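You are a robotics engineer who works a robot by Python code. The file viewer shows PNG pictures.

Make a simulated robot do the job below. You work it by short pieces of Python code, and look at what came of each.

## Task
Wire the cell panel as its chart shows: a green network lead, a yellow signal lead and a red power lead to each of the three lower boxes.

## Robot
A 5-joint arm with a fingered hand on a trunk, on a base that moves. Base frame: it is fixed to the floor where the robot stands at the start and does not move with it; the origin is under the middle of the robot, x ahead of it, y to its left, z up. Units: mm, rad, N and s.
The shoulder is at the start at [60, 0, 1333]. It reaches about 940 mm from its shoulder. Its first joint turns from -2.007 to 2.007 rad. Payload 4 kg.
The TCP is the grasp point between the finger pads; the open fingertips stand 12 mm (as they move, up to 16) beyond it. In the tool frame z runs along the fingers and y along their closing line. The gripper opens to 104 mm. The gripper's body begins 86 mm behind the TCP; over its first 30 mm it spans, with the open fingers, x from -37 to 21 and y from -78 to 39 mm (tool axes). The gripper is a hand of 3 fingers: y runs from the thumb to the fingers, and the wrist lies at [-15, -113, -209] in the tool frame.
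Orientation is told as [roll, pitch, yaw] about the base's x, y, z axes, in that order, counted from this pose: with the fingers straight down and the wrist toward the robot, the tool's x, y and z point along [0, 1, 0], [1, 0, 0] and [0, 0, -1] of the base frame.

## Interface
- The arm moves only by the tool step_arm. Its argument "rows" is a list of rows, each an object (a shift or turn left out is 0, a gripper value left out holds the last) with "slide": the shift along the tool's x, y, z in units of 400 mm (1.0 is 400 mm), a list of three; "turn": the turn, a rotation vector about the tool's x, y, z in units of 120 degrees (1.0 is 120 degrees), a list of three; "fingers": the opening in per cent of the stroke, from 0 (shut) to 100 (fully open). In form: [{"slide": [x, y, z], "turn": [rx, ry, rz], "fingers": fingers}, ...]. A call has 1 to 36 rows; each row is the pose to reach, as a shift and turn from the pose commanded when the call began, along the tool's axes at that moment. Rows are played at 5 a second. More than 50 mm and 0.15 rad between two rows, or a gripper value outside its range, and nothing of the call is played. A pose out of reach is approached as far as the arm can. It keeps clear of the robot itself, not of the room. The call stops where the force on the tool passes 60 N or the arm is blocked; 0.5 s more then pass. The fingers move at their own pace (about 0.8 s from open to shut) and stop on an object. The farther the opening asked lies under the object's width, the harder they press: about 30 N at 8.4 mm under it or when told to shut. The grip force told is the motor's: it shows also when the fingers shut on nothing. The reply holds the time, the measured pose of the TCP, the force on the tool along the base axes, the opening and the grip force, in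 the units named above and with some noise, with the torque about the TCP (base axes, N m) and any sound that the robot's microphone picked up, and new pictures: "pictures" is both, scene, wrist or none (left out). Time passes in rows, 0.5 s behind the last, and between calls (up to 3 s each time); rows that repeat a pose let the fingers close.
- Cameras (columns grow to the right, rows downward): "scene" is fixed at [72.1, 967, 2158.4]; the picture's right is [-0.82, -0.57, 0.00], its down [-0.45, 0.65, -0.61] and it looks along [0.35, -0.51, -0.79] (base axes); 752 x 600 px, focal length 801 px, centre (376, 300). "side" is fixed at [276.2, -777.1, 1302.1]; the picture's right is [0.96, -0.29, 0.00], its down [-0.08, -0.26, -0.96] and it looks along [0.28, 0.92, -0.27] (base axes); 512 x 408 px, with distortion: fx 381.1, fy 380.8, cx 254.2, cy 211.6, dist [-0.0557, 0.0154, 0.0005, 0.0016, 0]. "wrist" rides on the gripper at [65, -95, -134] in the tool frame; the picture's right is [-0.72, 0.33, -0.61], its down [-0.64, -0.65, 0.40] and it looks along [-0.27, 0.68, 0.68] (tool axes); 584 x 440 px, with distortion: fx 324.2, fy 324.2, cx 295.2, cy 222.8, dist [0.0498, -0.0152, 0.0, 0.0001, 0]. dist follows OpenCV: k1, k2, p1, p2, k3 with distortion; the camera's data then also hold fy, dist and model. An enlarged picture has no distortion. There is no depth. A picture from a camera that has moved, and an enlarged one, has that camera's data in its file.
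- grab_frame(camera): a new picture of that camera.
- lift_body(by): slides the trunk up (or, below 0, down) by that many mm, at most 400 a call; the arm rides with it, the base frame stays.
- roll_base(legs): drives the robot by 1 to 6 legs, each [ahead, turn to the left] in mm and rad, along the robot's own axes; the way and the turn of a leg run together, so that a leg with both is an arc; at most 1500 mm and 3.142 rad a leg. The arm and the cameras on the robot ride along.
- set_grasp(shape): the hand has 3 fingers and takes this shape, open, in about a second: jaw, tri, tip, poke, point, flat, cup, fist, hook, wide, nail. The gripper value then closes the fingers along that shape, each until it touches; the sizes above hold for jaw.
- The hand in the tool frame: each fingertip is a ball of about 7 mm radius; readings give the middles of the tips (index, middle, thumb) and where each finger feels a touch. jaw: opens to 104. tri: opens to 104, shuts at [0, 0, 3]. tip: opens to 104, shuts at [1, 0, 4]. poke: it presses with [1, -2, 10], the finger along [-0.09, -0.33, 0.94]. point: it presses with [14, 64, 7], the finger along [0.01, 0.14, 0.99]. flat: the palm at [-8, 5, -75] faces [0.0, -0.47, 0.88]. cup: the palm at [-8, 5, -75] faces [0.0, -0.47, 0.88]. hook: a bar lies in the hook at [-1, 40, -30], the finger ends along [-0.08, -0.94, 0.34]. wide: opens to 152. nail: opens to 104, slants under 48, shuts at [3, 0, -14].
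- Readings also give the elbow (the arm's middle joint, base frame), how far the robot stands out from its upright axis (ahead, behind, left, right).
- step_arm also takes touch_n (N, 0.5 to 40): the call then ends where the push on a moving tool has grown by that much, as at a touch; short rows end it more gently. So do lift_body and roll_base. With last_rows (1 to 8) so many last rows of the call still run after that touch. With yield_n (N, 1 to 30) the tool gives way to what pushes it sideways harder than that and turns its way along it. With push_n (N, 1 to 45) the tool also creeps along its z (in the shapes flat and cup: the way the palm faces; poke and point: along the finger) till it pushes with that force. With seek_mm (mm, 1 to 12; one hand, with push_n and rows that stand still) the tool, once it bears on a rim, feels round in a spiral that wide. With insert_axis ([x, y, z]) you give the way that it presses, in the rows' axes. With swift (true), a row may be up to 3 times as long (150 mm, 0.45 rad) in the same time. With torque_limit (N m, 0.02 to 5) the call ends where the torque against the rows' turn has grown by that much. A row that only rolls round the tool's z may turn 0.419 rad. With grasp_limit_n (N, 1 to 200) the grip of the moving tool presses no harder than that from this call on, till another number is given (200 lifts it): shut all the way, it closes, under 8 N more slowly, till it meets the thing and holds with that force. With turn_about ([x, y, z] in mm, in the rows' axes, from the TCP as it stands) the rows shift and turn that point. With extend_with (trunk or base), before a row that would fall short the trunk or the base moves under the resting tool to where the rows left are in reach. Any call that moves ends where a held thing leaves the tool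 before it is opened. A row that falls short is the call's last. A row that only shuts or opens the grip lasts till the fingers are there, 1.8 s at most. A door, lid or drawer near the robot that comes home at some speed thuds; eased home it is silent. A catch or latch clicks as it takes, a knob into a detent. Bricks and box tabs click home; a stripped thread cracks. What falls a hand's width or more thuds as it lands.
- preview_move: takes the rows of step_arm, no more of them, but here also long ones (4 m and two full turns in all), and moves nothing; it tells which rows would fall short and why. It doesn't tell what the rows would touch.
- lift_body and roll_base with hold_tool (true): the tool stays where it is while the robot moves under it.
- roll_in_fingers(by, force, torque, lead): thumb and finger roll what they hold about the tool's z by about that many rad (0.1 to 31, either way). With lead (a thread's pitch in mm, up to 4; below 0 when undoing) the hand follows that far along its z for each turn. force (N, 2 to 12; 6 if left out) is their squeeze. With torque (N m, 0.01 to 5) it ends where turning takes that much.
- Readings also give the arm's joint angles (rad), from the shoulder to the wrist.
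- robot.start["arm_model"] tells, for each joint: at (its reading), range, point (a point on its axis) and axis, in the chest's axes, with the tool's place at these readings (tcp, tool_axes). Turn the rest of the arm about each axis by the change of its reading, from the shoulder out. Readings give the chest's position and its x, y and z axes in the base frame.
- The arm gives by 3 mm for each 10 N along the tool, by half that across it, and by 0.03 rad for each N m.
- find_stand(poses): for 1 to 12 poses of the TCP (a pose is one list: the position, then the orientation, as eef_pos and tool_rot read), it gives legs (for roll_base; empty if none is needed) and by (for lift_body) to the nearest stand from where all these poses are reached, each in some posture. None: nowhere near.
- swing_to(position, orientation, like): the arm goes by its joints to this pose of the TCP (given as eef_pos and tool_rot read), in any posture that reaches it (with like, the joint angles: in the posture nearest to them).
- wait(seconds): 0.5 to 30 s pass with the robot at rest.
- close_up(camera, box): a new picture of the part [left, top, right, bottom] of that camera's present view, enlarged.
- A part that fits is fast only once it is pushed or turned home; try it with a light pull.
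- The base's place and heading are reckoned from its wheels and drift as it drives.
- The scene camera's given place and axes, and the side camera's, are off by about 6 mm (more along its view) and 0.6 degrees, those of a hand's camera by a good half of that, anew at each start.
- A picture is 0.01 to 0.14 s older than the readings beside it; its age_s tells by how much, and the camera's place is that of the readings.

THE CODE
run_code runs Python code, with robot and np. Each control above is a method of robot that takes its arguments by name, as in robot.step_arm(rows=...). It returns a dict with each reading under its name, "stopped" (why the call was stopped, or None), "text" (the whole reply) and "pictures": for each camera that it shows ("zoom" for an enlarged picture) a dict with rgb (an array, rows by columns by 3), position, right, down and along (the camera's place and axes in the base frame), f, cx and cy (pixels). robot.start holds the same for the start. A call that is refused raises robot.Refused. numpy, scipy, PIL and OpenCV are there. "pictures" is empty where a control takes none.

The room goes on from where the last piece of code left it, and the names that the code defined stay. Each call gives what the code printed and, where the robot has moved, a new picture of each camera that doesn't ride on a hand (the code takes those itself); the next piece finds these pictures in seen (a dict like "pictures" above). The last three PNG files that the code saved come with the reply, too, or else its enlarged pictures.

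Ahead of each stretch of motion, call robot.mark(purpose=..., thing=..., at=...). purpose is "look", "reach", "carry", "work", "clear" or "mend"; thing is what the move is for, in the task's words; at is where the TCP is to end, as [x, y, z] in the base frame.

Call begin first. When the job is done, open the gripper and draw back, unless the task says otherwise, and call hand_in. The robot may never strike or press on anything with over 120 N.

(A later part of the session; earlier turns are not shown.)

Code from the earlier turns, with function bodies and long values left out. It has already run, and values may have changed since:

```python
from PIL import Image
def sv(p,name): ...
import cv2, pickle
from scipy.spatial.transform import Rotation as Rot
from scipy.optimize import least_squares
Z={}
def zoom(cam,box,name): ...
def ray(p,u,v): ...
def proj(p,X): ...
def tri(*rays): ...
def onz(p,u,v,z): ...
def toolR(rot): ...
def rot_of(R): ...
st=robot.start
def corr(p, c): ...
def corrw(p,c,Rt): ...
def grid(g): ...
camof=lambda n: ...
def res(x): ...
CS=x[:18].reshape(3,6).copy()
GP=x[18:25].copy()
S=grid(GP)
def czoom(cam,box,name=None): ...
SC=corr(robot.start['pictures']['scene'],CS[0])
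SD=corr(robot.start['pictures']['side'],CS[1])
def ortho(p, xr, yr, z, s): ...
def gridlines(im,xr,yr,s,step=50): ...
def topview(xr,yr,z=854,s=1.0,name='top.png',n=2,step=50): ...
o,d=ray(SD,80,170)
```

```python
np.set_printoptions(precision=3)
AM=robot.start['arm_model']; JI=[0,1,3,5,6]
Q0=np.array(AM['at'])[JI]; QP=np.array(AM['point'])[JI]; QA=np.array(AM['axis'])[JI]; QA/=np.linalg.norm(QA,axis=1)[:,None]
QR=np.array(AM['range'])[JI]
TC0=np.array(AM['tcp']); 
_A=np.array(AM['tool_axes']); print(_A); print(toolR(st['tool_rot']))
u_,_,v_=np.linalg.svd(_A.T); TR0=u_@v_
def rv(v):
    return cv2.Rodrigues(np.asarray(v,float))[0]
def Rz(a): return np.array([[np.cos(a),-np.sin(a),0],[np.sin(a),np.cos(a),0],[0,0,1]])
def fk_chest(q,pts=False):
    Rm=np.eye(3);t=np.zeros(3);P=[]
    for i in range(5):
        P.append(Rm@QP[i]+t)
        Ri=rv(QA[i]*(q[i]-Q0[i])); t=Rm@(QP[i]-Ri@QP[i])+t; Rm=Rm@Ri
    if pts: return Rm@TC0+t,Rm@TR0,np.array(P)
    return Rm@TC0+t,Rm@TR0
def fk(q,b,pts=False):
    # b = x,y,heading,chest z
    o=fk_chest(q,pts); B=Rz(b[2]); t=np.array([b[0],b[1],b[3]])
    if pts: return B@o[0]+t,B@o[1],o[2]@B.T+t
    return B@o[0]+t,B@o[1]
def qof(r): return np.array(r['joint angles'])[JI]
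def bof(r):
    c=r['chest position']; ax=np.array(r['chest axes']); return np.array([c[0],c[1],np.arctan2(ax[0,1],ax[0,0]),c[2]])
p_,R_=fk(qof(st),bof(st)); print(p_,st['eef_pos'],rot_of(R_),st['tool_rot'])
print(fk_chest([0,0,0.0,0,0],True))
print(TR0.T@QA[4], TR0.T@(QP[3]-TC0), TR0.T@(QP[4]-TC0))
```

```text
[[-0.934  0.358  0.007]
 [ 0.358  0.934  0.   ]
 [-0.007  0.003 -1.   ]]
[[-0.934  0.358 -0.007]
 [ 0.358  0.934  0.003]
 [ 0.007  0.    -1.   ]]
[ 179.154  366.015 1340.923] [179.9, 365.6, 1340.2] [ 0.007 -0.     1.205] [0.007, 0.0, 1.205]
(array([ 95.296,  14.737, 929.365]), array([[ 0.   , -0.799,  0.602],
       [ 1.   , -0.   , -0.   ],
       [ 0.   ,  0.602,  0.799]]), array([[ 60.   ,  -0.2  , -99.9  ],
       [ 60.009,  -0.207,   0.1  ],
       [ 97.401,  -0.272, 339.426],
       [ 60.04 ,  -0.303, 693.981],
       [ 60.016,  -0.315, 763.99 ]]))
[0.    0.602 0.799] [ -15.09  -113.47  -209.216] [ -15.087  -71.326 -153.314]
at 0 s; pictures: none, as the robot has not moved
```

```python
D=np.pi/180
YAW=GP[3]; NN=np.array([np.cos(YAW),np.sin(YAW),0]); LL=np.array([-np.sin(YAW),np.cos(YAW),0]); UP=np.array([0,0,1.])
def Gmat(t,th):
    s,c=np.sin(th),np.cos(th)
    return np.array([[-c,0,-s],[0,1,0],[s,0,-c]]).T if t=='A' else np.array([[c,0,s],[0,-1,0],[s,0,-c]]).T
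def rlog(Rm): return Rot.from_matrix(Rm).as_rotvec()
def wrap(a): return (a+np.pi)%(2*np.pi)-np.pi
def seed(P,b,t):
    d=Rz(-b[2])@(np.array(P)-[b[0],b[1],0]); az=np.arctan2(d[1],d[0]-60)
    return np.array([np.clip(-az,-1.9,1.9),0.8,1.3,0.1,{'A':0.8,'B':-0.8}.get(t,0)])
def ik(fun,b,q0):
    s=least_squares(lambda q:fun(*fk(q,b)),np.clip(q0,QR[:,0]+1e-3,QR[:,1]-1e-3),bounds=(QR[:,0],QR[:,1]),xtol=1e-10,ftol=1e-10)
    return s.x,np.abs(s.fun).max()
def ik_pose(P,Rm,b,q0,w=100):
    return ik(lambda p,r:np.r_[p-P,w*rlog(r@Rm.T)],b,q0)
def ik_pick(P,paz,t,b,q0=None):
    wv=np.array([-np.sin(paz),np.cos(paz),0])*(1 if t=='A' else -1)
    if q0 is None:
        Rm=Rz(paz)@Gmat(t,45*D); best=None
        for r5 in(-2,-.8,.8,2):
            s0=seed(P,b,t); s0[4]=r5
            q,e=ik_pose(P,Rm,b,s0)
            if best is None or e<best[1]: best=(q,e)
        q0=best[0]
    q,e=ik(lambda p,r:np.r_[p-P,200*(r[:,1]-wv)],b,q0)
    r=fk(q,b)[1]; pv=np.array([np.cos(paz),np.sin(paz),0])
    return q,e,np.arctan2(r[:,2]@pv,-r[2,2])
def ik_axis(P,pt,ot,n,b,q0):
    # tool point ot to P, tool direction pt along n
    return ik(lambda p,r:np.r_[p+r@ot-P,200*(r@pt-n)],b,q0)
def rollof(r,t):
    y=r[:,1]*(1 if t=='A' else -1); return np.arctan2(y[2],y@LL)
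ZT=845.5; ZP=854.0
HD=YAW-90*D; CZ=1180
def lineb(y,off=0,hd=HD): return np.array([20-(y-630)*np.tan(YAW)+off,y,hd,CZ])
for y in (620,650,680,710):
    b=lineb(y); q,e,th=ik_pick(np.array([611,183,ZP]),9*D,'B',b)
    pt=Gmat('B',th).T@[1,0,0]
    q2,e2=ik_axis(S['gS']-15*NN,pt,np.zeros(3),NN,b,q)
    print(y,q,round(e,3),th/D,'| ins',q2,round(e2,3),rollof(fk(q2,b)[1],'B')/D)
```

```text
620 [-0.899  1.134  1.601 -0.616  1.093] 0.0 49.3199941283082 | ins [-0.965  1.071  1.447 -0.205  1.384] 0.0 17.315730184362568
650 [-0.867  1.145  1.51  -0.487  1.033] 0.0 45.283281612209116 | ins [-0.931  1.104  1.332 -0.081  1.306] 0.0 16.120471560732103
680 [-0.836  1.168  1.406 -0.367  0.98 ] 0.0 41.91815930247519 | ins [-0.899  1.15   1.202  0.039  1.24 ] 0.0 15.2844712549855
710 [-0.807  1.204  1.289 -0.253  0.932] 0.0 39.045479783941595 | ins [-0.869  1.211  1.051  0.161  1.182] 0.0 14.678098654606865
at 0 s; pictures: none, as the robot has not moved
```

```python
R_st=toolR(st['tool_rot'])
z=robot.close_up(camera='wrist',box=[100,200,330,440])['pictures']['zoom']; Z['w2']=corrw(z,CS[2],R_st); sv(z,'a.png')
W0=corrw(st['pictures']['wrist'],CS[2],R_st)
print(onz(W0,133,330,0),onz(W0,208,229,ZT),onz(W0,270,78,0),onz(W0,105,32,0),onz(W0,266,122,0))
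for uv in [(0,0),(0,220),(0,439),(100,439)]: print(uv,onz(W0,*uv,0))
```

```text
[363.828 626.134   0.   ] [290.909 678.172 845.5  ] [ 806.731 2742.68     0.   ] [-235.149 2154.015    0.   ] [ 823.32  2223.211    0.   ]
(0, 0) [-615.635 1958.161    0.   ]
(0, 220) [-182.566  919.152    0.   ]
(0, 439) [101.836 263.633   0.   ]
(100, 439) [370.086 268.229   0.   ]
at 0 s; pictures: a.png
```

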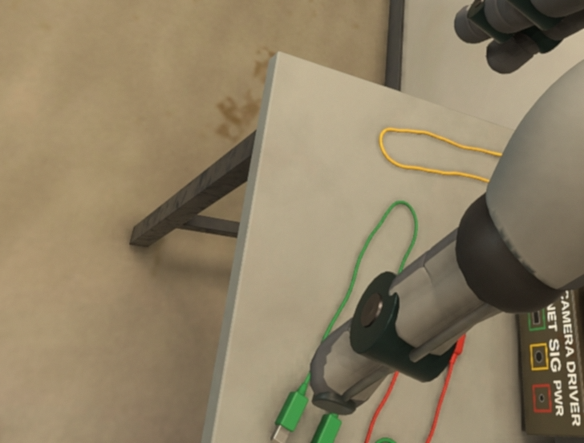

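```python
from scipy.interpolate import PchipInterpolator
LAST=robot.start; LOG=[]
def upd(r,show=True):
    global LAST; LAST=r; LOG.append({k:v for k,v in r.items() if k!='pictures'})
    if show:
        print('t',r['clock'],'stop',r['stopped'],'P',r['eef_pos'],'rot',r['tool_rot'],'F',r['force'],'M',r['moment'],'w',r['grip_width'],'gf',r['grasp_force'])
        known=('clock','eef_pos','tool_rot','force:','moment','grip_width','grasp_force','shape','joint angles','elbow','trunk travel','stands out','chest','fingertips:','robot x')
        ex=[l for l in r['text'].split('\n') if not l.startswith(known)]
        if ex: print('   ',ex)
    return r
def cur():
    return np.array(LAST['eef_pos'],float),toolR(LAST['tool_rot']),qof(LAST),bof(LAST)
def ik_nat(P,phi,q5,b,q0):
    def f(x):
        q=np.array([x[0],x[1],x[2],phi-x[1]-x[2],q5]); return fk(q,b)[0]-P
    s=least_squares(f,np.clip(q0[:3],QR[:3,0]+1e-3,QR[:3,1]-1e-3),bounds=(QR[:3,0],QR[:3,1]),xtol=1e-10,ftol=1e-10); x=s.x
    return np.array([x[0],x[1],x[2],phi-x[1]-x[2],q5]),np.abs(s.fun).max()
def key(q,b): return np.r_[fk(q,b)[0],q[1]+q[2]+q[3],q[4]]
def torows(poses,fing=None,P0=None,R0=None):
    if P0 is None: P0,R0=cur()[:2]
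    rows=[]
    for i,(P,Rm) in enumerate(poses):
        row={'slide':[float(v) for v in R0.T@(P-P0)/400],'turn':[float(v) for v in rlog(R0.T@Rm)/(120*D)]}
        if fing is not None: row['fingers']=float(fing[i] if np.ndim(fing) else fing)
        rows.append(row)
    return rows
def plan(keys,vmax=42,wmax=0.125,ease=True,start=None):
    # keys: [x,y,z,phi,q5] ; returns poses, qs
    P0,R0,q0,b=cur() if start is None else start
    q0,_=ik_pose(P0,R0,b,q0)
    K=np.array([np.r_[P0,q0[1]+q0[2]+q0[3],q0[4]]]+[np.array(k,float) for k in keys])
    seg=np.maximum(np.linalg.norm(np.diff(K[:,:3],axis=0),axis=1),np.maximum(200*np.linalg.norm(np.diff(K[:,3:],axis=0),axis=1),1e-3))
    s=np.r_[0,np.cumsum(seg)]; f=PchipInterpolator(s,K)
    ss=np.linspace(0,s[-1],60); q=q0; PP=[]
    for v in ss:
        k=f(v); q,e=ik_nat(k[:3],k[3],k[4],b,q); PP.append(fk(q,b))
    c=[max(np.linalg.norm(PP[i+1][0]-PP[i][0])/vmax,np.linalg.norm(rlog(PP[i][1].T@PP[i+1][1]))/wmax,1e-6) for i in range(59)]
    c=np.r_[0,np.cumsum(c)]
    n=int(np.ceil(c[-1]))+(2 if ease else 0); n=max(n,1)
    wts=np.ones(n)
    if ease and n>=3: wts[0]=0.4; wts[-1]=0.3; wts[-2]=0.7 if n>3 else 1; wts[1]=min(wts[1],0.8)
    tt=np.cumsum(wts)/wts.sum()*c[-1]
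    poses=[];qs=[];q=q0;worst=0
    for v in np.interp(tt,c,ss):
        k=f(v); q,e=ik_nat(k[:3],k[3],k[4],b,q); worst=max(worst,e); poses.append((k[:3],fk(q,b)[1])); qs.append(q)
    qs=np.array(qs)
    if worst>0.5 or (qs<QR[:,0]).any() or (qs>QR[:,1]).any(): print('PLAN WARNING',worst,qs.min(0),qs.max(0))
    return poses,qs
def go(keys,fingers=None,vmax=42,wmax=0.125,ease=True,hold=0,**kw):
    poses,qs=plan(keys,vmax,wmax,ease); poses=poses+[poses[-1]]*hold
    r=None
    while poses:
        part,poses=poses[:36],poses[36:]
        r=upd(robot.step_arm(rows=torows(part,fingers),**kw))
        if r['stopped']: break
    return r
robot.mark(purpose='reach',thing='middle yellow signal lead, first plug',at=[611,183,856])
r=upd(robot.set_grasp(shape='tip')); print(r['text'])
r=upd(robot.roll_base(legs=[[0,-91.8*D],[-630,0]])); print(r['text'])
r=upd(robot.lift_body(by=-150)); print(r['text'])
```

```text
t 0.9 stop None P [179.9, 365.5, 1340.2] rot [0.007, 0.0, 1.205] F [1.1, -0.6, 0.2] M [0.02, -0.02, -0.03] w 103.0 gf 0.0
clock: 0.9
eef_pos: [179.9, 365.5, 1340.2]
tool_rot: [0.007, 0.0, 1.205]
force: [1.1, -0.6, 0.2]
moment: [0.02, -0.02, -0.03]
grip_width: 103.0
grasp_force: 0.0
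shape: tip
fingertips: [[1.1, 58.1, 4.0], [-9.2, -3.1, -42.5], [-0.5, -59.1, 2.1]]
joint angles: [-1.215, -0.302, 0.0, 2.316, 0.0, 0.482, 0.012]
elbow: [35.2, -61.4, 1664.7]
trunk travel left (down, up): [-846.0, 144.0]
robot x, y, heading: [0.3, -0.5, -0.003]
stands out: [286.0, 286.0, 431.0, 326.0]
chest position: [-0.3, 0.2, 1333.1]
chest axes: [[1.0, 0.0, 0.0], [0.0, 1.0, -0.0001], [0.0, 0.0001, 1.0]]
t 8.2 stop None P [360.1, 472.9, 1340.4] rot [0.006, 0.0, -0.349] F [0.2, -0.6, -0.2] M [-0.01, 0.02, 0.01] w 103.6 gf 0.1
clock: 8.2
eef_pos: [360.1, 472.9, 1340.4]
tool_rot: [0.006, 0.0, -0.349]
force: [0.2, -0.6, -0.2]
moment: [-0.01, 0.02, 0.01]
grip_width: 103.6
grasp_force: 0.1
shape: tip
fingertips: [[1.4, 58.3, 2.3], [-8.4, -3.8, -46.7], [0.4, -60.1, 2.8]]
joint angles: [-1.215, -0.302, 0.0, 2.316, 0.0, 0.482, 0.01]
elbow: [-66.4, 608.5, 1667.1]
trunk travel left (down, up): [-846.0, 144.0]
robot x, y, heading: [-6.2, 643.1, -1.551]
stands out: [286.0, 286.0, 431.0, 326.0]
chest position: [-7.5, 646.9, 1333.0]
chest axes: [[0.0161, -0.9999, 0.0009], [0.9999, 0.0161, -0.0001], [0.0001, 0.0009, 1.0]]
t 10.6 stop None P [361.1, 472.5, 1191.3] rot [0.007, -0.001, -0.351] F [0.8, 0.4, 0.2] M [-0.02, 0.0, 0.0] w 103.6 gf 0.1
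clock: 10.6
eef_pos: [361.1, 472.5, 1191.3]
tool_rot: [0.007, -0.001, -0.351]
force: [0.8, 0.4, 0.2]
moment: [-0.02, 0.0, 0.0]
grip_width: 103.6
grasp_force: 0.1
shape: tip
fingertips: [[1.4, 58.3, 2.3], [-8.4, -3.8, -46.7], [0.4, -60.1, 2.8]]
joint angles: [-1.215, -0.302, 0.0, 2.314, 0.0, 0.483, 0.012]
elbow: [-69.8, 608.3, 1519.2]
trunk travel left (down, up): [-696.0, 294.0]
robot x, y, heading: [-7.3, 647.0, -1.556]
stands out: [286.0, 286.0, 432.0, 326.0]
chest position: [-8.4, 646.1, 1184.1]
chest axes: [[0.0157, -0.9999, 0.0], [0.9999, 0.0157, -0.0001], [0.0001, 0.0, 1.0]]
at 11 s; pictures: scene, side
```

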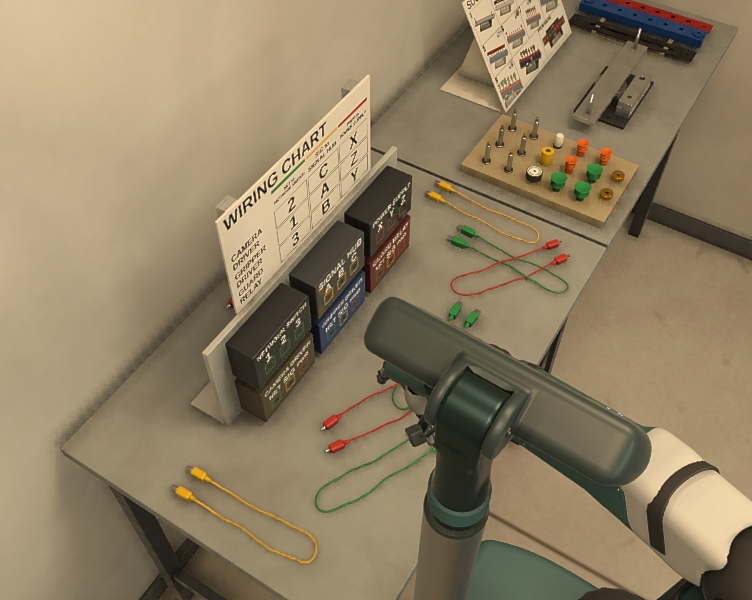

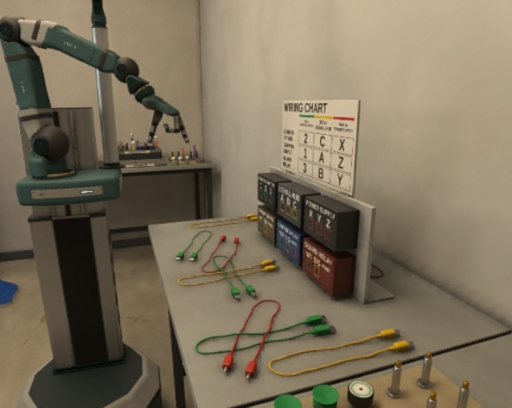

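```python
z=robot.grab_frame(camera='wrist')['pictures']['wrist']; sv(z,'a.png'); print({a:b for a,b in z.items() if a!='rgb'})
czoom('side',[120,75,205,153],'b')
P,Rm,q,b=cur(); print(fk(q,b)[0]-P)
```

```text
{'position': array([ 294.1,  565.3, 1325.7]), 'right': array([ 0.059, -0.792,  0.608]), 'down': array([-0.832, -0.376, -0.408]), 'along': array([ 0.552, -0.482, -0.681]), 'f': 324.2, 'cx': 295.2, 'cy': 222.8, 'fy': 324.2, 'dist': array([ 0.05 , -0.015,  0.   ,  0.   ,  0.   ]), 'model': 'radial', 'age_s': 0.038}
[-0.494 -0.238  1.41 ]
at 11 s; pictures: a.png, b.png
```

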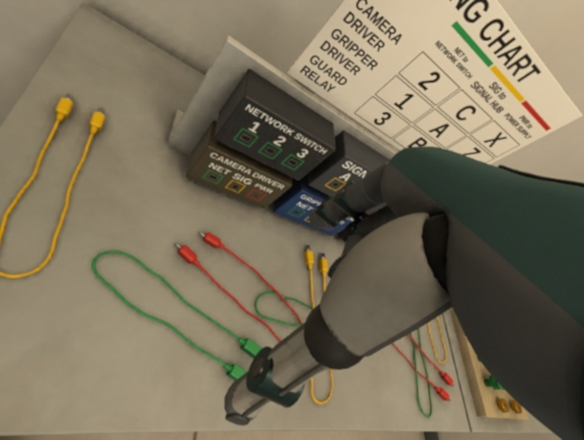

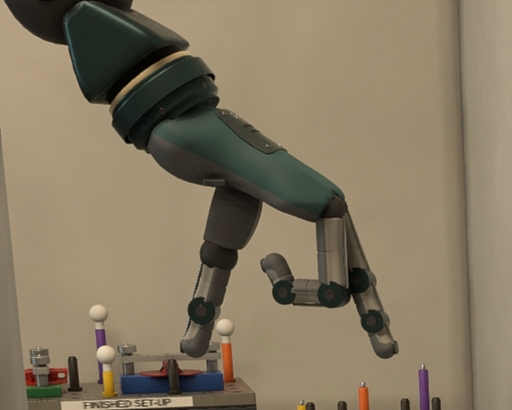

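```python
zb=Z['b']
def onplane(p,u,v,P0,n):
    o,d=ray(p,u,v); return o+d*((P0-o)@n)/(d@n)
for nm,uv,xx in[('index',(385,346),1.4),('thumb',(194,345),0.4),('midtip',(272,265),-8.4),('PIP',(333,294),-22),('DIP',(283,292),-20),('idxDIP',(371,321),-7),('idxPIP',(360,279),-5),('thIP',(200,310),-9),('MCP',(333,208),-16)]:
    print(nm,Rm.T@(onplane(zb,*uv,P+Rm[:,0]*xx,Rm[:,0])-P))
def wzoom(box=None,name=None):
    z=robot.grab_frame(camera='wrist')['pictures']['wrist'] if box is None else robot.close_up(camera='wrist',box=[int(v) for v in box])['pictures']['zoom']
    if name: sv(z,name+'.png')
    return z
z=wzoom([190,90,350,230],'a')
```

```text
index [ 1.4   70.404  4.399]
thumb [  0.4   -49.043   4.099]
midtip [ -8.4     5.94  -44.875]
PIP [-22.     45.944 -28.717]
DIP [-20.     14.955 -29.691]
idxDIP [ -7.     64.541 -11.488]
idxPIP [ -5.     58.667 -36.421]
thIP [ -9.    -40.438 -17.996]
MCP [-16.     47.419 -78.585]
at 11 s; pictures: a.png
```

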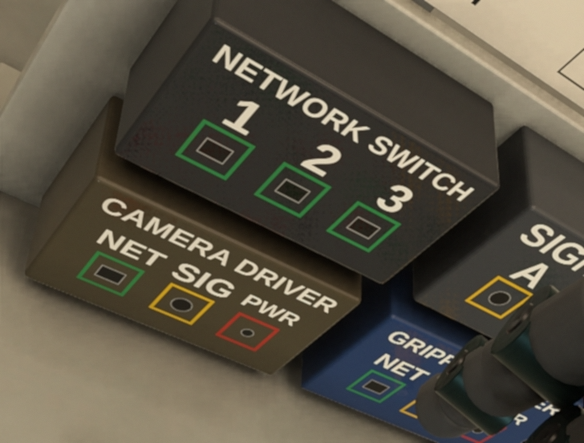

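```python
HE=CS[2].copy()      # hand-eye correction, tool axes
TW=np.zeros(4)       # odom -> world: world = Rz(yaw)@odom + t
def o2w(P,T=None):
    T=TW if T is None else T; return np.asarray(P)@Rz(T[3]).T+T[:3]
def w2o(P,T=None):
    T=TW if T is None else T; return (np.asarray(P)-T[:3])@Rz(T[3])
CAMP=np.array([65,-95,-134.])
_w=st['pictures']['wrist']; CAMR=R_st.T@np.array([_w['right'],_w['down'],_w['along']]).T; CAMP=R_st.T@(_w['position']-np.array(st['eef_pos'])); print(CAMP,CAMR)
def toolof(p):
    C=np.array([p['right'],p['down'],p['along']]).T; Rt=C@CAMR.T; u_,_,v_=np.linalg.svd(Rt); Rt=u_@v_
    return p['position']-Rt@CAMP,Rt
def wcam(p,he=None,T=None,world=True):
    he=HE if he is None else he; T=TW if T is None else T
    q=corrw(p,he,toolof(p)[1])
    if world:
        B=Rz(T[3]); q['position']=B@q['position']+T[:3]
        for k in('right','down','along'): q[k]=B@q[k]
    return q
def rectify(c,O,e1,e2,w,h,s):
    a=(np.arange(int(w*s)+1)/s-w/2); bb=(np.arange(int(h*s)+1)/s-h/2)
    A,B=np.meshgrid(a,bb); P=O+A.reshape(-1,1)*e1+B.reshape(-1,1)*e2
    uv=proj(c,P).reshape(*A.shape,2).astype(np.float32)
    dep=((P-c['position'])@c['along']).reshape(A.shape); uv[dep<10]=-10
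    return cv2.remap(c['rgb'],uv[...,0],uv[...,1],cv2.INTER_LINEAR)
im=rectify(wcam(z),(S['2']+S['cS'])/2,-LL,-UP,160,190,4); Image.fromarray(im).save('a.png')
im=rectify(corr(Z['s1'],CS[0]),S['cS'],-LL,-UP,140,50,8); Image.fromarray(im).save('b.png')
```

```text
[  66.8    -94.192 -133.236] [[-0.72  -0.64  -0.268]
 [ 0.327 -0.653  0.683]
 [-0.612  0.404  0.68 ]]
at 11 s; pictures: a.png, b.png
```

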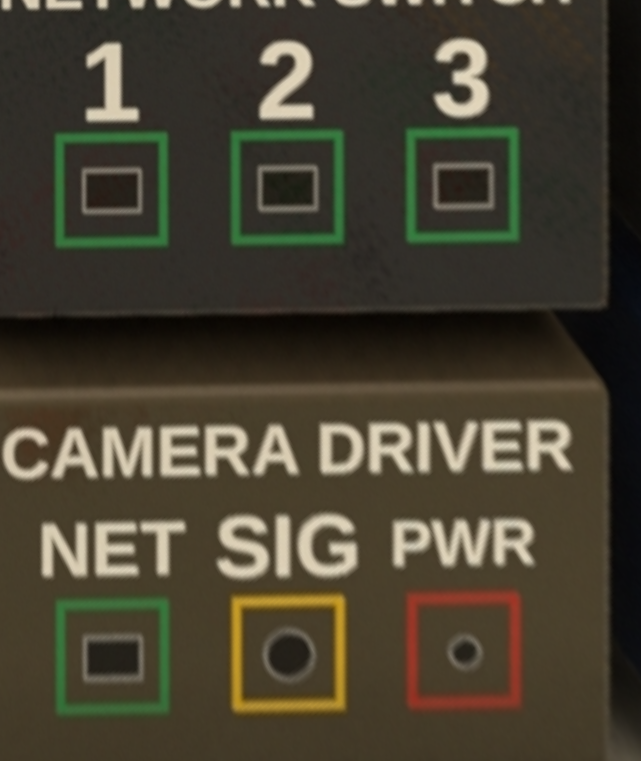

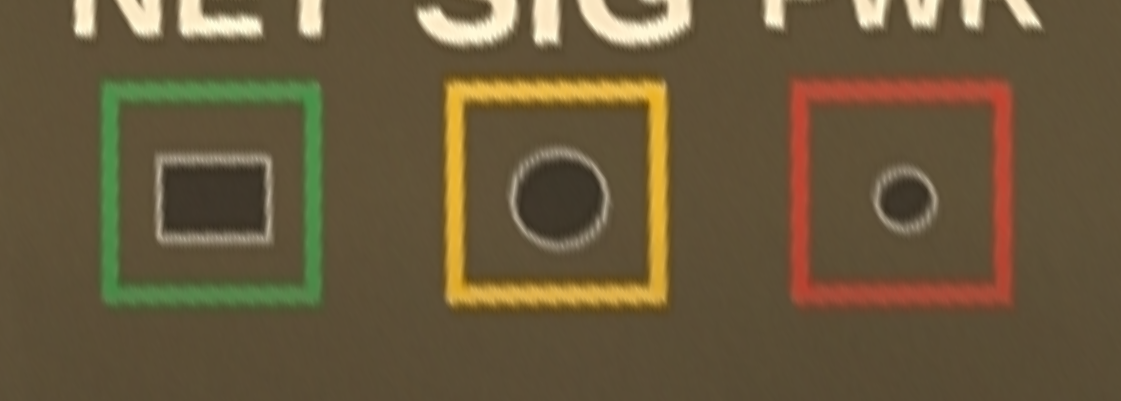

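```python
print(Rm.T@(z['position']-P), Rm.T@np.array([z['right'],z['down'],z['along']]).T)
COL={k:('g' if k in('1','2','3','cN','gN','rN') else 'y' if k in('A','B','C','cS','gS','rS') else 'r') for k in S}
def chroma(im,c):
    f=im.astype(np.float32); r,g,b_=f[...,0],f[...,1],f[...,2]
    return {'g':g-r,'y':(r+g)/2-b_,'r':r-g}[c]
def sq_template(s):
    n=int(32*s)+1; a=(np.arange(n*4)+.5)/4/s-.5/s-16; A,B=np.meshgrid(a,a); m=np.maximum(abs(A),abs(B))
    t=((m<13.8)&(m>11.7)).astype(np.float32); t=cv2.resize(t,(n,n),interpolation=cv2.INTER_AREA); return cv2.GaussianBlur(t,(0,0),0.35*s)
TS=4; TPL=sq_template(TS)
def detect(c,win=18,thr=0.75,keys=None):
    out={}; h,w=c['rgb'].shape[:2]
    for k in (keys or S):
        X=S[k]
        if (X-c['position'])@c['along']<30: continue
        uv=proj(c,X)[0]
        if not(-20<uv[0]<w+20 and -20<uv[1]<h+20): continue
        im=rectify(c,X,-LL,-UP,32+2*win,32+2*win,TS); m=cv2.matchTemplate(chroma(im,COL[k]),TPL,cv2.TM_CCOEFF_NORMED)
        j,i=np.unravel_index(m.argmax(),m.shape)
        if m[j,i]<thr or min(i,j)<1 or max(i,j)>m.shape[0]-2: continue
        di=.5*(m[j,i-1]-m[j,i+1])/(m[j,i-1]-2*m[j,i]+m[j,i+1]); dj=.5*(m[j-1,i]-m[j+1,i])/(m[j-1,i]-2*m[j,i]+m[j+1,i])
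        Xd=X-LL*((i+di)/TS-win)-UP*((j+dj)/TS-win); out[k]=(proj(c,Xd)[0],float(m[j,i]))
    return out
WOBS=[]; STAND=1
def locate(pics,store=True,prior=(15,15,3,0.03),verbose=True,win=18,T0=None):
    global TW
    T=(TW if T0 is None else T0).copy(); cw=wcam(pics[0],T=T)['position']; co=w2o(cw,T); Tp=T.copy()
    for it in range(3):
        dets=[detect(wcam(p,T=T),win=win if it==0 else 4,thr=.6 if it==0 else .75) for p in pics]
        if sum(map(len,dets))<2: print('too few sockets'); return None
        def mk(x):
            yaw=Tp[3]+x[3]; return np.r_[cw+x[:3]-Rz(yaw)@co,yaw]
        def f(x):
            r=[x/np.array(prior)]
            for p,dd in zip(pics,dets):
                if not dd: continue
                c=wcam(p,T=mk(x)); sg=max(0.25*c['f']/324*.6,0.3)
                r.append(((proj(c,np.array([S[k] for k in dd]))-np.array([v[0] for v in dd.values()]))/sg).ravel())
            return np.concatenate(r)
        s=least_squares(f,np.zeros(4),loss='soft_l1',x_scale=[1,1,1,.003]); T=mk(s.x)
    if verbose: print('locate: shift',s.x,'sockets',[list(d) for d in dets],'rms',np.sqrt(np.mean(s.fun[4:]**2)).round(2),'T',T)
    if store:
        TW=T
        for p,dd in zip(pics,dets):
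            if dd: WOBS.append((STAND,{a:v for a,v in p.items() if a!='rgb'},{k:v[0] for k,v in dd.items()}))
    return T
WOBS.append((0,{a:v for a,v in Z['w1'].items() if a!='rgb'},{k:v[0] for k,v in detect(wcam(Z['w1'])).items()})); print(WOBS[0][2])
locate([z])
print('tips via side cam check', proj(zb,o2w(P+np.array(LAST['fingertips'])@Rm.T)))
```

```text
[  65.045  -94.689 -134.043] [[-0.719 -0.642 -0.267]
 [ 0.329 -0.653  0.683]
 [-0.613  0.403  0.68 ]]
{'1': array([266.745, 145.826]), '2': array([278.646, 239.462]), '3': array([291.344, 339.787]), 'cS': array([115.793, 253.125]), 'cP': array([121.972, 342.963])}
locate: shift [12.059 -6.906  0.556 -0.015] sockets [['1', '2', '3', 'A', 'cN', 'cS', 'cP', 'gN']] rms 0.39 T [ 3.691 -2.508  0.556 -0.015]
tips via side cam check [[384.114 342.391]
 [274.678 261.367]
 [194.956 342.47 ]]
at 11 s; pictures: none, as the robot has not moved
```

```python
for i in range(4):
    r=robot.grab_frame(camera='wrist'); w_=r['pictures']['wrist']; print(list(r.keys()),w_['position'],w_['along'])
print(Z['w1']['position'],Z['w2']['position'])
CAMP=np.array([65,-94.7,-134.])
P,Rm,q,b=cur()
def plugF(paz): return np.array([np.cos(paz),np.sin(paz),0])
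# yellow plug Y2a in world
Pw=np.array([610.3,184.2,ZP]); paz=9*D
Po=w2o(Pw); qg,e,th=ik_pick(Po,paz-TW[3],'B',b); print(qg,e,th/D)
kg=key(qg,b); Rg=fk(qg,b)[1]
kpre=kg.copy(); kpre[:3]+=np.array([-25,0,60])
poses,qs=plan([kpre]); print(len(poses))
print(robot.preview_move(rows=torows(poses))['text'])
```

```text
['stopped', 'text', 'taken', 'pictures'] [ 294.1  565.3 1325.7] [ 0.552 -0.482 -0.681]
['stopped', 'text', 'taken', 'pictures'] [ 294.1  565.3 1325.7] [ 0.552 -0.482 -0.681]
['stopped', 'text', 'taken', 'pictures'] [ 294.1  565.3 1325.7] [ 0.552 -0.482 -0.681]
['stopped', 'text', 'taken', 'pictures'] [ 294.1  565.3 1325.7] [ 0.552 -0.482 -0.681]
[  84.7  301.2 1473.9] [  83.395  299.511 1474.146]
[-0.934  1.183  1.471 -0.518  1.073] 3.410605131648481e-13 47.922887838639866
14
every row is in reach
fingertips at the last pose, as now bent (base frame): [[589.0, 139.0, 911.0], [537.0, 194.0, 937.0], [571.0, 256.0, 911.0]]
at 11 s; pictures: scene, side
```

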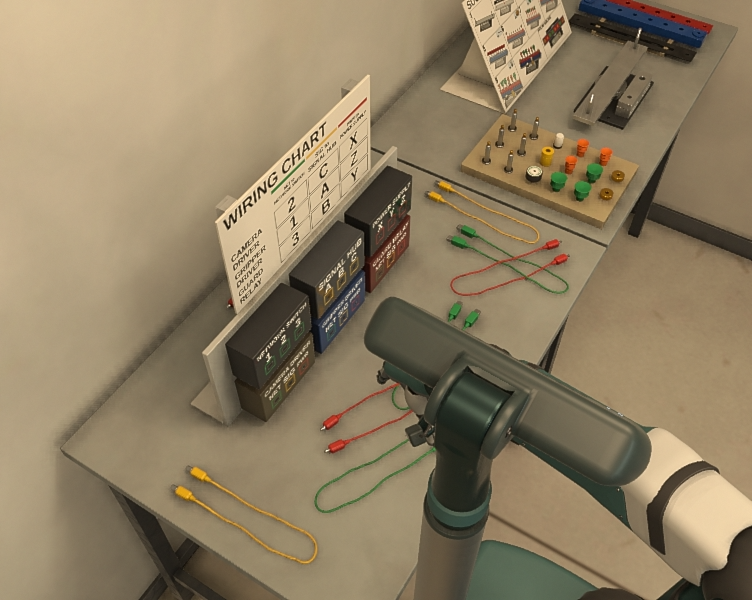

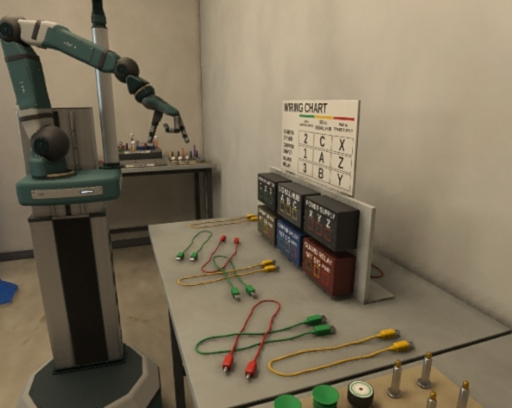

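```python
CAMR=Rm.T@np.array([z['right'],z['down'],z['along']]).T; u_,_,v_=np.linalg.svd(CAMR); CAMR=u_@v_
def wzoom(box=None,name=None):
    z=robot.grab_frame(camera='wrist')['pictures']['wrist'] if box is None else robot.close_up(camera='wrist',box=[int(v) for v in box])['pictures']['zoom']
    P,Rt=cur()[:2]; z=dict(z); z['given']=(z['position'],z['right'],z['down'],z['along'])
    z['position']=P+Rt@CAMP; C=Rt@CAMR; z['right'],z['down'],z['along']=C[:,0],C[:,1],C[:,2]
    if name: sv(z,name+'.png')
    return z
robot.mark(purpose='reach',thing='middle yellow signal lead, first plug',at=[float(v) for v in Po])
r=go([kpre],fingers=29)
print(r['fingertips'],kpre)
z=wzoom(None,'a'); P,Rm,q,b=cur(); print(Rm.T@(z['given'][0]-P), fk(q,b)[0]-P)
z2=wzoom([120,180,400,390],'b')
czoom('side',[205,215,290,300],'c')
```

```text
t 13.8 stop None P [579.6, 195.3, 912.3] rot [0.83, 0.002, -1.416] F [-0.6, -0.3, 0.2] M [0.01, 0.0, 0.02] w 29.3 gf 0.0
    ["joints allow a turn about the tool's z of: [0.0, 0.0]"]
[[0.1, 22.2, 4.0], [-8.4, -3.8, -46.7], [0.4, -22.4, 3.1]] [578.774 195.682 913.444   2.136   1.073]
[  64.667  -96.115 -133.785] [-0.979  0.227  1.678]
at 14 s; pictures: scene, side, a.png, b.png, c.png
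```

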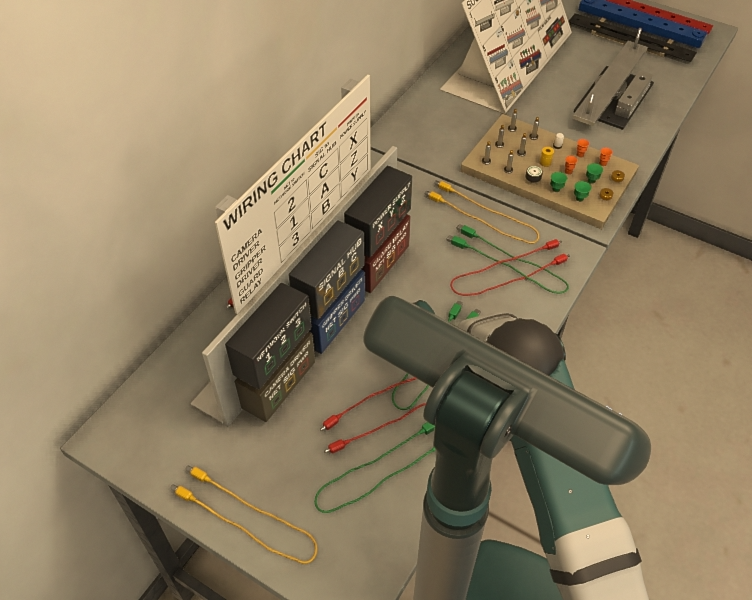

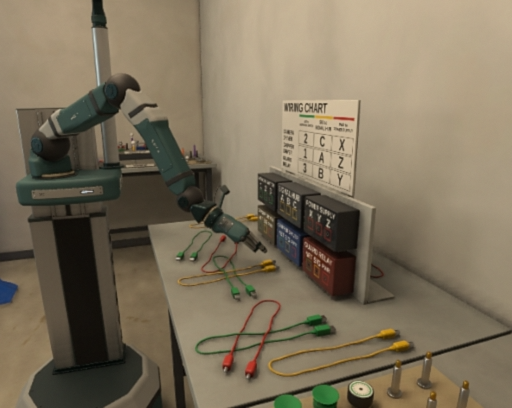

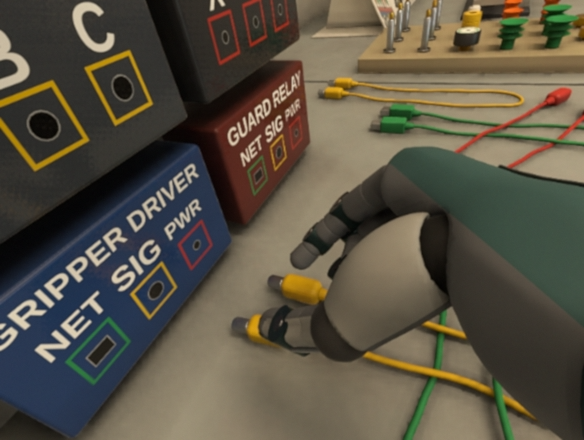

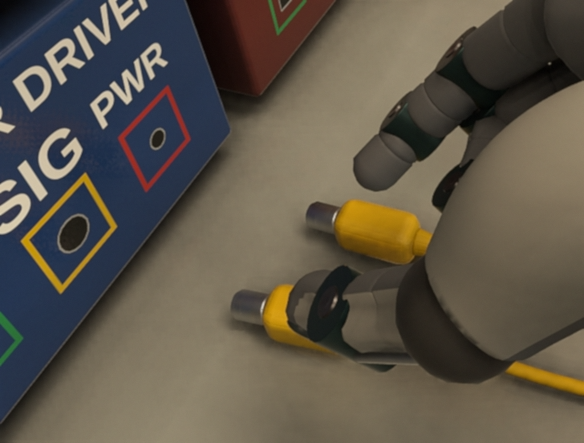

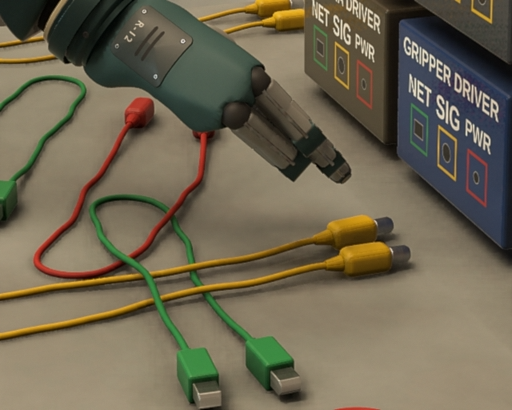

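```python
from scipy.ndimage import map_coordinates
def fib(n):
    i=np.arange(n)+.5; ph=np.arccos(1-2*i/n); t=np.pi*(1+5**.5)*i
    return np.stack([np.cos(t)*np.sin(ph),np.sin(t)*np.sin(ph),np.cos(ph)],1)
SPH=fib(400)
DIM={'y':[30,16,16,4.5],'r':[30,16,16,4.5],'g':[30,16,16,1.5]}
ang=np.linspace(0,2*np.pi,24,endpoint=False)
def ring(x,r): return np.stack([np.full(24,x),r*np.cos(ang),r*np.sin(ang)],1)
def parts(c,dim=None):
    L,W,H,r=DIM[c] if dim is None else dim
    body=SPH*r+np.sign(SPH)*(np.array([L,W,H])/2-r)
    boot=np.r_[ring(-L/2,5.2),ring(-L/2-12,3)]
    if c=='g': tip=np.array([[x,y,z] for x in(L/2,L/2+12) for y in(-5.7,5.7) for z in(-4,4)])
    else:
        rr={'y':5,'r':2.7}[c]; tip=np.r_[ring(L/2,rr),ring(L/2+12,rr)]
    return body,boot,tip
def hull(cam,pts,X,F):
    uv=proj(cam,pts@F.T+X); h=cv2.convexHull(uv.astype(np.float32),returnPoints=False)[:,0]; return uv[h]
def sat(im,c):
    f=im.astype(np.float32); r,g,b_=f[...,0],f[...,1],f[...,2]
    return {'y':((r+g)/2-b_),'r':r-g,'g':g-r}[c]
def edges(cam,c,X,F,rad,dim=None,mask=None,n=70):
    body,boot,tip=parts(c,dim); H=hull(cam,body,X,F)
    d=np.roll(H,-1,0)-H; l=np.linalg.norm(d,axis=1); cs=np.r_[0,np.cumsum(l)]
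    s=(np.arange(n)+.5)/n*cs[-1]; i=np.searchsorted(cs,s)-1; pt=H[i]+d[i]*((s-cs[i])/l[i])[:,None]
    nr=np.stack([d[i,1],-d[i,0]],1)/l[i,None]; nr*=np.sign(((pt-H.mean(0))*nr).sum(1))[:,None]
    sc=cam['f']/((X-cam['position'])@cam['along'])
    keep=np.ones(n,bool)
    for pp in(boot,tip):
        hh=hull(cam,pp,X,F).astype(np.float32)
        keep&=np.array([cv2.pointPolygonTest(hh,(float(a),float(b_)),True)<-0.7*sc for a,b_ in pt])
    ch=cam.setdefault('_s',{}).get(c)
    if ch is None: ch=cam['_s'][c]=cv2.GaussianBlur(sat(cam['rgb'],c),(0,0),0.8)
    gray=cam.setdefault('_s',{}).get('gray')
    if gray is None: gray=cam['_s']['gray']=cv2.GaussianBlur(cam['rgb'].astype(np.float32).mean(2),(0,0),0.8)
    ts=np.arange(-rad*sc-3,rad*sc+3.01,.25); E=[];Nn=[]
    hh,ww=ch.shape; lo={'y':70,'r':50,'g':22}[c]
    for p0,n0 in zip(pt[keep],nr[keep]):
        xy=p0+ts[:,None]*n0
        if xy.min()<0 or xy[:,0].max()>ww-1 or xy[:,1].max()>hh-1: continue
        if mask is not None and map_coordinates(mask.astype(np.float32),xy[:,::-1].T,order=0).max()>0: continue
        v=map_coordinates(ch,xy[:,::-1].T,order=1); g=-(v[8:]-v[:-8])
        k=g.argmax()+4
        a=v[max(k-10,0)]; o=v[min(k+10,len(v)-1)]
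        if a<lo or a-o<lo*.5 or o>a*.6: continue
        mid=(a+o)/2; seg=v[max(k-10,0):k+11]; j=np.argmax(seg<mid)
        if j==0: continue
        t=ts[max(k-10,0)+j-1]+.25*(seg[j-1]-mid)/(seg[j-1]-seg[j]); E.append(p0+t*n0);Nn.append(n0)
    return np.array(E).reshape(-1,2),np.array(Nn).reshape(-1,2),sc
def sres(cam,c,X,F,E,Nn,sc,dim=None):
    if len(E)==0: return np.zeros(0)
    uv=proj(cam,parts(c,dim)[0]@F.T+X)
    return ((uv@Nn.T).max(0)-(E*Nn).sum(1))/sc
def overlay(cam,items,name=None,crop=None,scale=2,pts=None):
    im=cv2.resize(cam['rgb'],None,fx=scale,fy=scale,interpolation=cv2.INTER_CUBIC); allp=[]
    f=lambda uv:np.round(((uv+.5)*scale-.5)*16).astype(np.int32)
    for c,X,F in items:
        for pp in parts(c):
            h=hull(cam,pp,X,F); allp.append(h); cv2.polylines(im,[f(h)],True,(0,255,255),1,cv2.LINE_AA,4)
    if pts is not None:
        for uv in pts: cv2.circle(im,tuple(int(v) for v in f(uv)),24,(255,0,255),-1,cv2.LINE_AA,4)
    if crop and allp:
        a=np.concatenate(allp)*scale; u0,v0=np.maximum(a.min(0)-crop,0).astype(int); u1,v1=(a.max(0)+crop).astype(int); im=im[v0:v1,u0:u1]
    if name: Image.fromarray(im).save(name+'.png')
    return im
def montage(ims,name,h=None):
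    h=h or max(i.shape[0] for i in ims)
    Image.fromarray(np.concatenate([cv2.resize(i,(max(1,int(i.shape[1]*h/i.shape[0])),h),interpolation=cv2.INTER_CUBIC) for i in ims],1)).save(name+'.png')
def fit_dims(cams,c,X0,az0):
    x=np.r_[X0,az0,DIM[c]]
    for rad in(3,2,1.2):
        ed=[edges(cm,c,x[:3],Rz(x[3]),rad,x[4:]) for cm in cams]
        s=least_squares(lambda x:np.concatenate([sres(cm,c,x[:3],Rz(x[3]),*e,x[4:]) for cm,e in zip(cams,ed)]+[(x[4:]-DIM[c])*.05]),x,loss='soft_l1',f_scale=.2,x_scale=[1,1,1,.05,1,1,1,1]); x=s.x
    print(c,x[:3],x[3]/D,x[4:],'rms',np.sqrt(np.mean(s.fun**2)),[len(e[0]) for e in ed]); return x
c1=corr(Z['s4'],CS[0]); c2=corr(Z['d4'],CS[1])
xa=fit_dims([c1,c2],'y',[610.5,183.5,854],9*D); xb=fit_dims([c1,c2],'y',[606.5,144.5,854],4*D)
ga=fit_dims([c1,c2],'g',[517,38,854],-85*D); gb=fit_dims([c1,c2],'g',[479,36,854],-90*D)
it=[('y',xa[:3],Rz(xa[3])),('y',xb[:3],Rz(xb[3])),('g',ga[:3],Rz(ga[3])),('g',gb[:3],Rz(gb[3]))]
overlay(c1,it,'a',crop=20);overlay(c2,it,'b',crop=20,scale=3);
```

```text
y [610.126 184.561 855.587] 9.904689672269413 [29.127 16.118 13.69   4.425] rms 0.07978996473583003 [50, 24]
y [605.258 145.538 855.858] 4.443678330343213 [28.242 15.918 13.133  3.851] rms 0.1455214727536681 [50, 26]
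g [517.05   38.852 853.961] -82.32931029279264 [33.156 16.252 18.079  4.23 ] rms 0.32926987594395607 [50, 38]
g [478.152  37.413 855.037] -89.8462955722353 [30.943 16.311 15.807  3.037] rms 0.3976034836770294 [49, 41]
at 14 s; pictures: a.png, b.png
```

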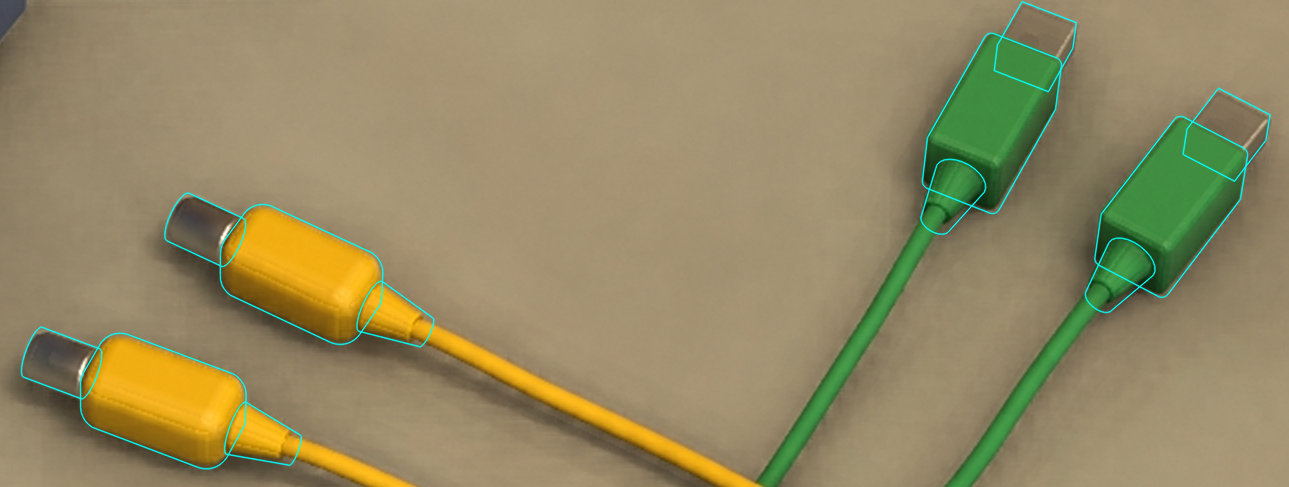

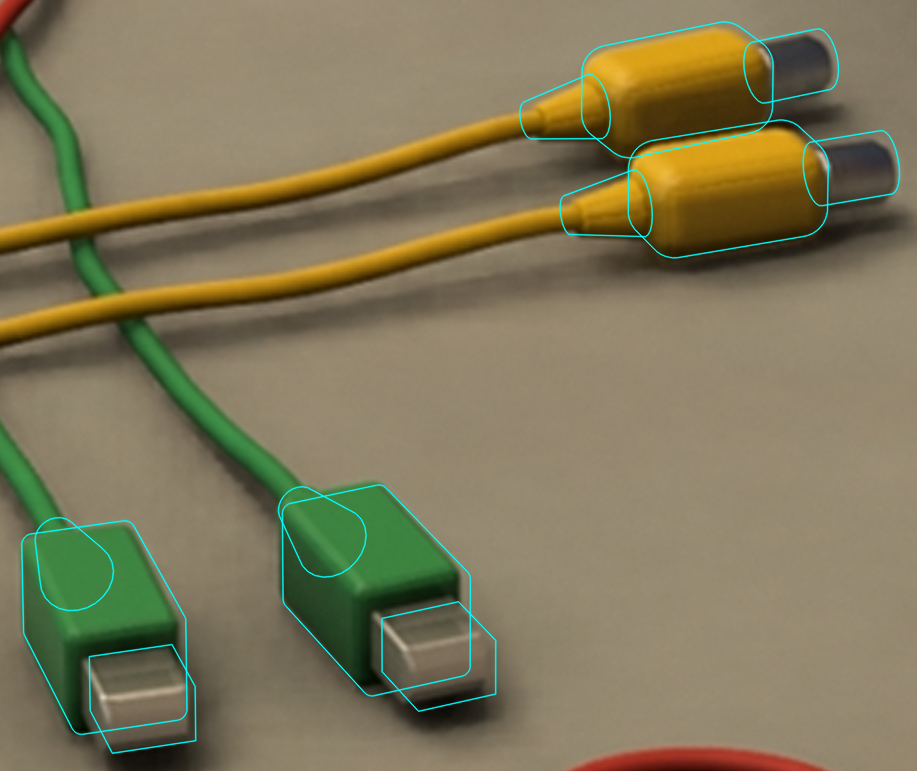

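```python
def sat(im,c):
    f=im.astype(np.float32); r,g,b_=f[...,0],f[...,1],f[...,2]; s=r+g+b_+12
    return {'y':((r+g)/2-b_)/s*np.clip((g/(r+1)-.35)*6,0,1)*np.clip((1.15-g/(r+1))*8,0,1)/.42,'r':(r-g)/s/.5*np.clip((.62-g/(r+1))*6,0,1),'g':(g-r)/s/.32}[c]
def edges(cam,c,X,F,rad,dim=None,mask=None,n=90):
    body,boot,tip=parts(c,dim); H=hull(cam,body,X,F)
    d=np.roll(H,-1,0)-H; l=np.linalg.norm(d,axis=1); cs=np.r_[0,np.cumsum(l)]
    s=(np.arange(n)+.5)/n*cs[-1]; i=np.searchsorted(cs,s)-1; pt=H[i]+d[i]*((s-cs[i])/l[i])[:,None]
    nr=np.stack([d[i,1],-d[i,0]],1)/l[i,None]; nr*=np.sign(((pt-H.mean(0))*nr).sum(1))[:,None]
    sc=cam['f']/((X-cam['position'])@cam['along'])
    keep=np.ones(n,bool)
    for pp in(boot,tip):
        hh=hull(cam,pp,X,F).astype(np.float32)
        keep&=np.array([cv2.pointPolygonTest(hh,(float(a),float(b_)),True)<-0.7*sc for a,b_ in pt])
    C=cam.setdefault('_s2',{})
    if 'f' not in C: C['f']=cv2.GaussianBlur(cam['rgb'].astype(np.float32),(0,0),0.7)
    if c not in C: C[c]=sat(C['f'],c)
    ch=C[c]; ts=np.arange(-rad*sc-4,rad*sc+4.01,.25); E=[];Nn=[]; hh,ww=ch.shape
    for p0,n0 in zip(pt[keep],nr[keep]):
        xy=p0+ts[:,None]*n0
        if xy.min()<0 or xy[:,0].max()>ww-1 or xy[:,1].max()>hh-1: continue
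        v=map_coordinates(ch,xy[:,::-1].T,order=1)
        cand=[k for k in range(12,len(v)-13) if v[k]>=.5>v[k+1] and v[k-12]>.6 and v[k+12]<.42]
        if not cand: continue
        k=min(cand,key=lambda k:abs(ts[k]))
        if mask is not None and map_coordinates(mask,xy[k:k+13,::-1].T,order=0).max()>0: continue
        col=np.stack([map_coordinates(C['f'][...,j],xy[k-12:k+13,::-1].T,order=1) for j in range(3)],1)
        ci,co=col[0],col[-1]; wv=ci-co*(ci@co)/(co@co)
        al=col@wv/(ci@wv); j=np.argmax(al<.5)
        if j==0: continue
        t=ts[k-12+j-1]+.25*(al[j-1]-.5)/(al[j-1]-al[j]); E.append(p0+t*n0);Nn.append(n0)
    return np.array(E).reshape(-1,2),np.array(Nn).reshape(-1,2),sc
zA=wzoom([0,0,290,220]); zB=wzoom([20,200,260,400]); zC=wzoom([190,0,350,210])
T1=TW.copy(); locate([zA,zB,zC]);print(T1)
z3=wzoom([225,255,335,350],'c'); cw=wcam(z3)
print('Y2b'); x_=fit_dims([c1,c2],'y',xb[:3],xb[3]); x_=fit_dims([c1,cw],'y',xb[:3],xb[3]); x_=fit_dims([c2,cw],'y',xb[:3],xb[3]); x_=fit_dims([c1,c2,cw],'y',xb[:3],xb[3])
overlay(cw,[('y',x_[:3],Rz(x_[3])),('y',xa[:3],Rz(xa[3]))],'a',scale=2);
```

```text
locate: shift [ 0.344 -2.844  1.264 -0.002] sockets [['B', 'C', 'X', 'Y', 'rN', 'rS'], ['gN', 'gS', 'gP'], ['X', 'Y', 'rN', 'rS', 'rP']] rms 1.65 T [ 3.463 -4.277  1.82  -0.017]
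[ 3.691 -2.508  0.556 -0.015]
Y2b
y [605.395 145.215 855.277] 4.811512787472419 [29.192 15.222 15.705  4.665] rms 0.13438359499779426 [66, 39]
y [605.374 144.872 854.87 ] 4.60118902437571 [29.626 15.001 16.364  4.868] rms 0.18902734930091758 [65, 64]
y [604.714 145.076 855.354] 4.69024856884372 [29.318 15.201 15.488  4.318] rms 0.09708300465337315 [39, 64]
y [605.    145.135 855.327] 5.3784554332642704 [29.148 15.201 15.611  4.419] rms 0.18460425252474974 [64, 38, 64]
at 14 s; pictures: c.png, a.png
```

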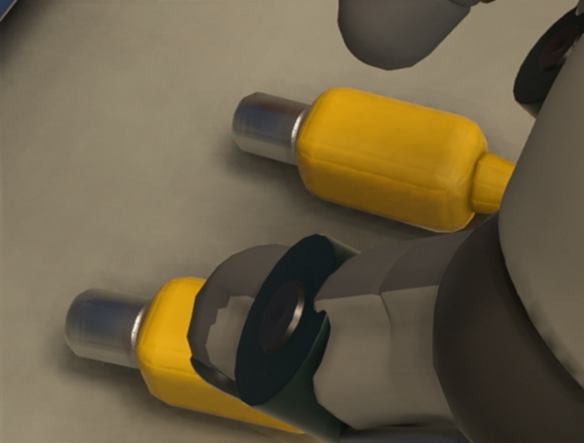

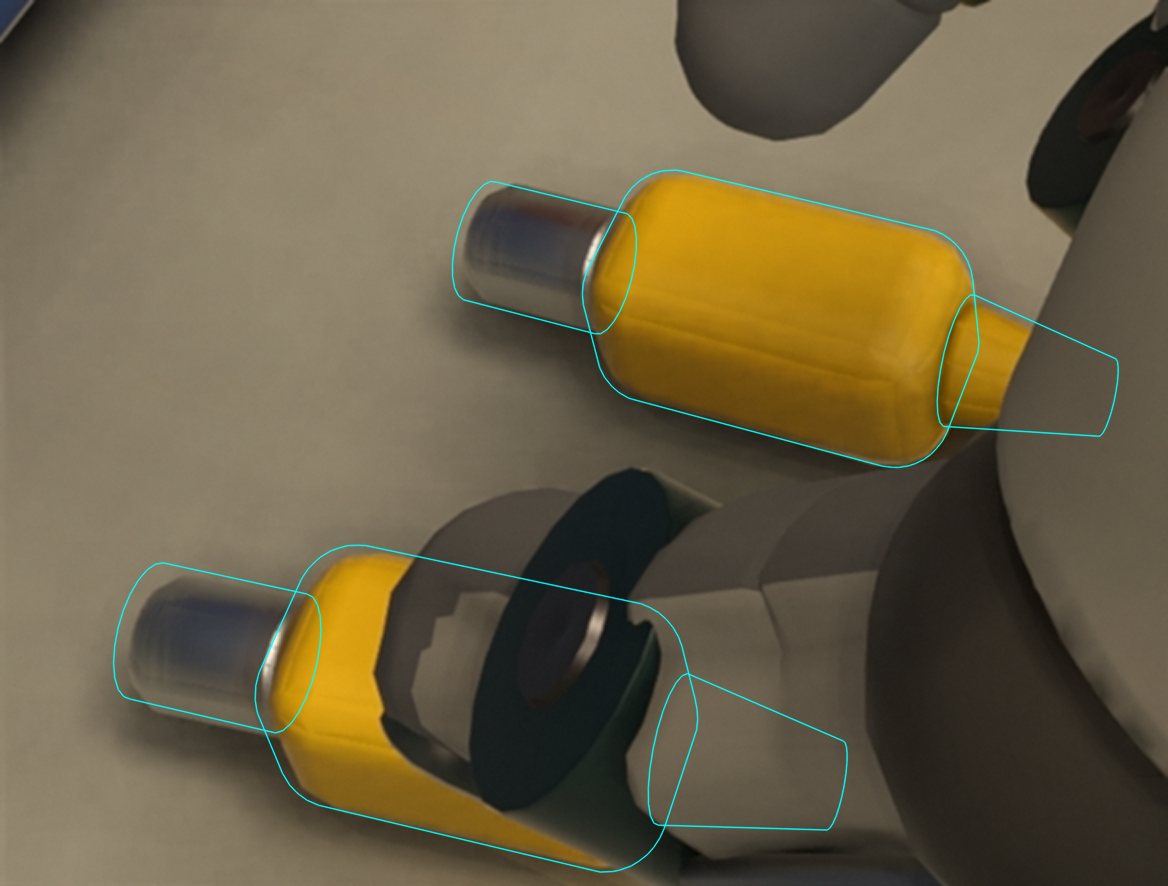

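```python
DIM['y']=[29.2,15.4,15.4,4.5]; DIM['r']=[29.2,15.4,15.4,4.5]
def drawtips(c,im,tipsP,scale):
    for X in tipsP:
        uv=proj(c,X+SPH*7); h=uv[cv2.convexHull(uv.astype(np.float32),returnPoints=False)[:,0]]
        cv2.polylines(im,[np.round(((h+.5)*scale-.5)*16).astype(np.int32)],True,(255,0,255),1,cv2.LINE_AA,4)
    return im
def tipsw(): 
    P,Rt=cur()[:2]; return o2w(P+np.array(LAST['fingertips'])@Rt.T)
z4=wzoom([230,225,370,365]); cw=wcam(z4)
Image.fromarray(drawtips(cw,overlay(cw,[]),tipsw(),2)).save('a.png')
cs=czoom('side',[225,215,310,283]); Image.fromarray(drawtips(cs,overlay(cs,[]),tipsw(),2)[200:600,300:900]).save('b.png')
```

```text
at 14 s; pictures: a.png, b.png
```

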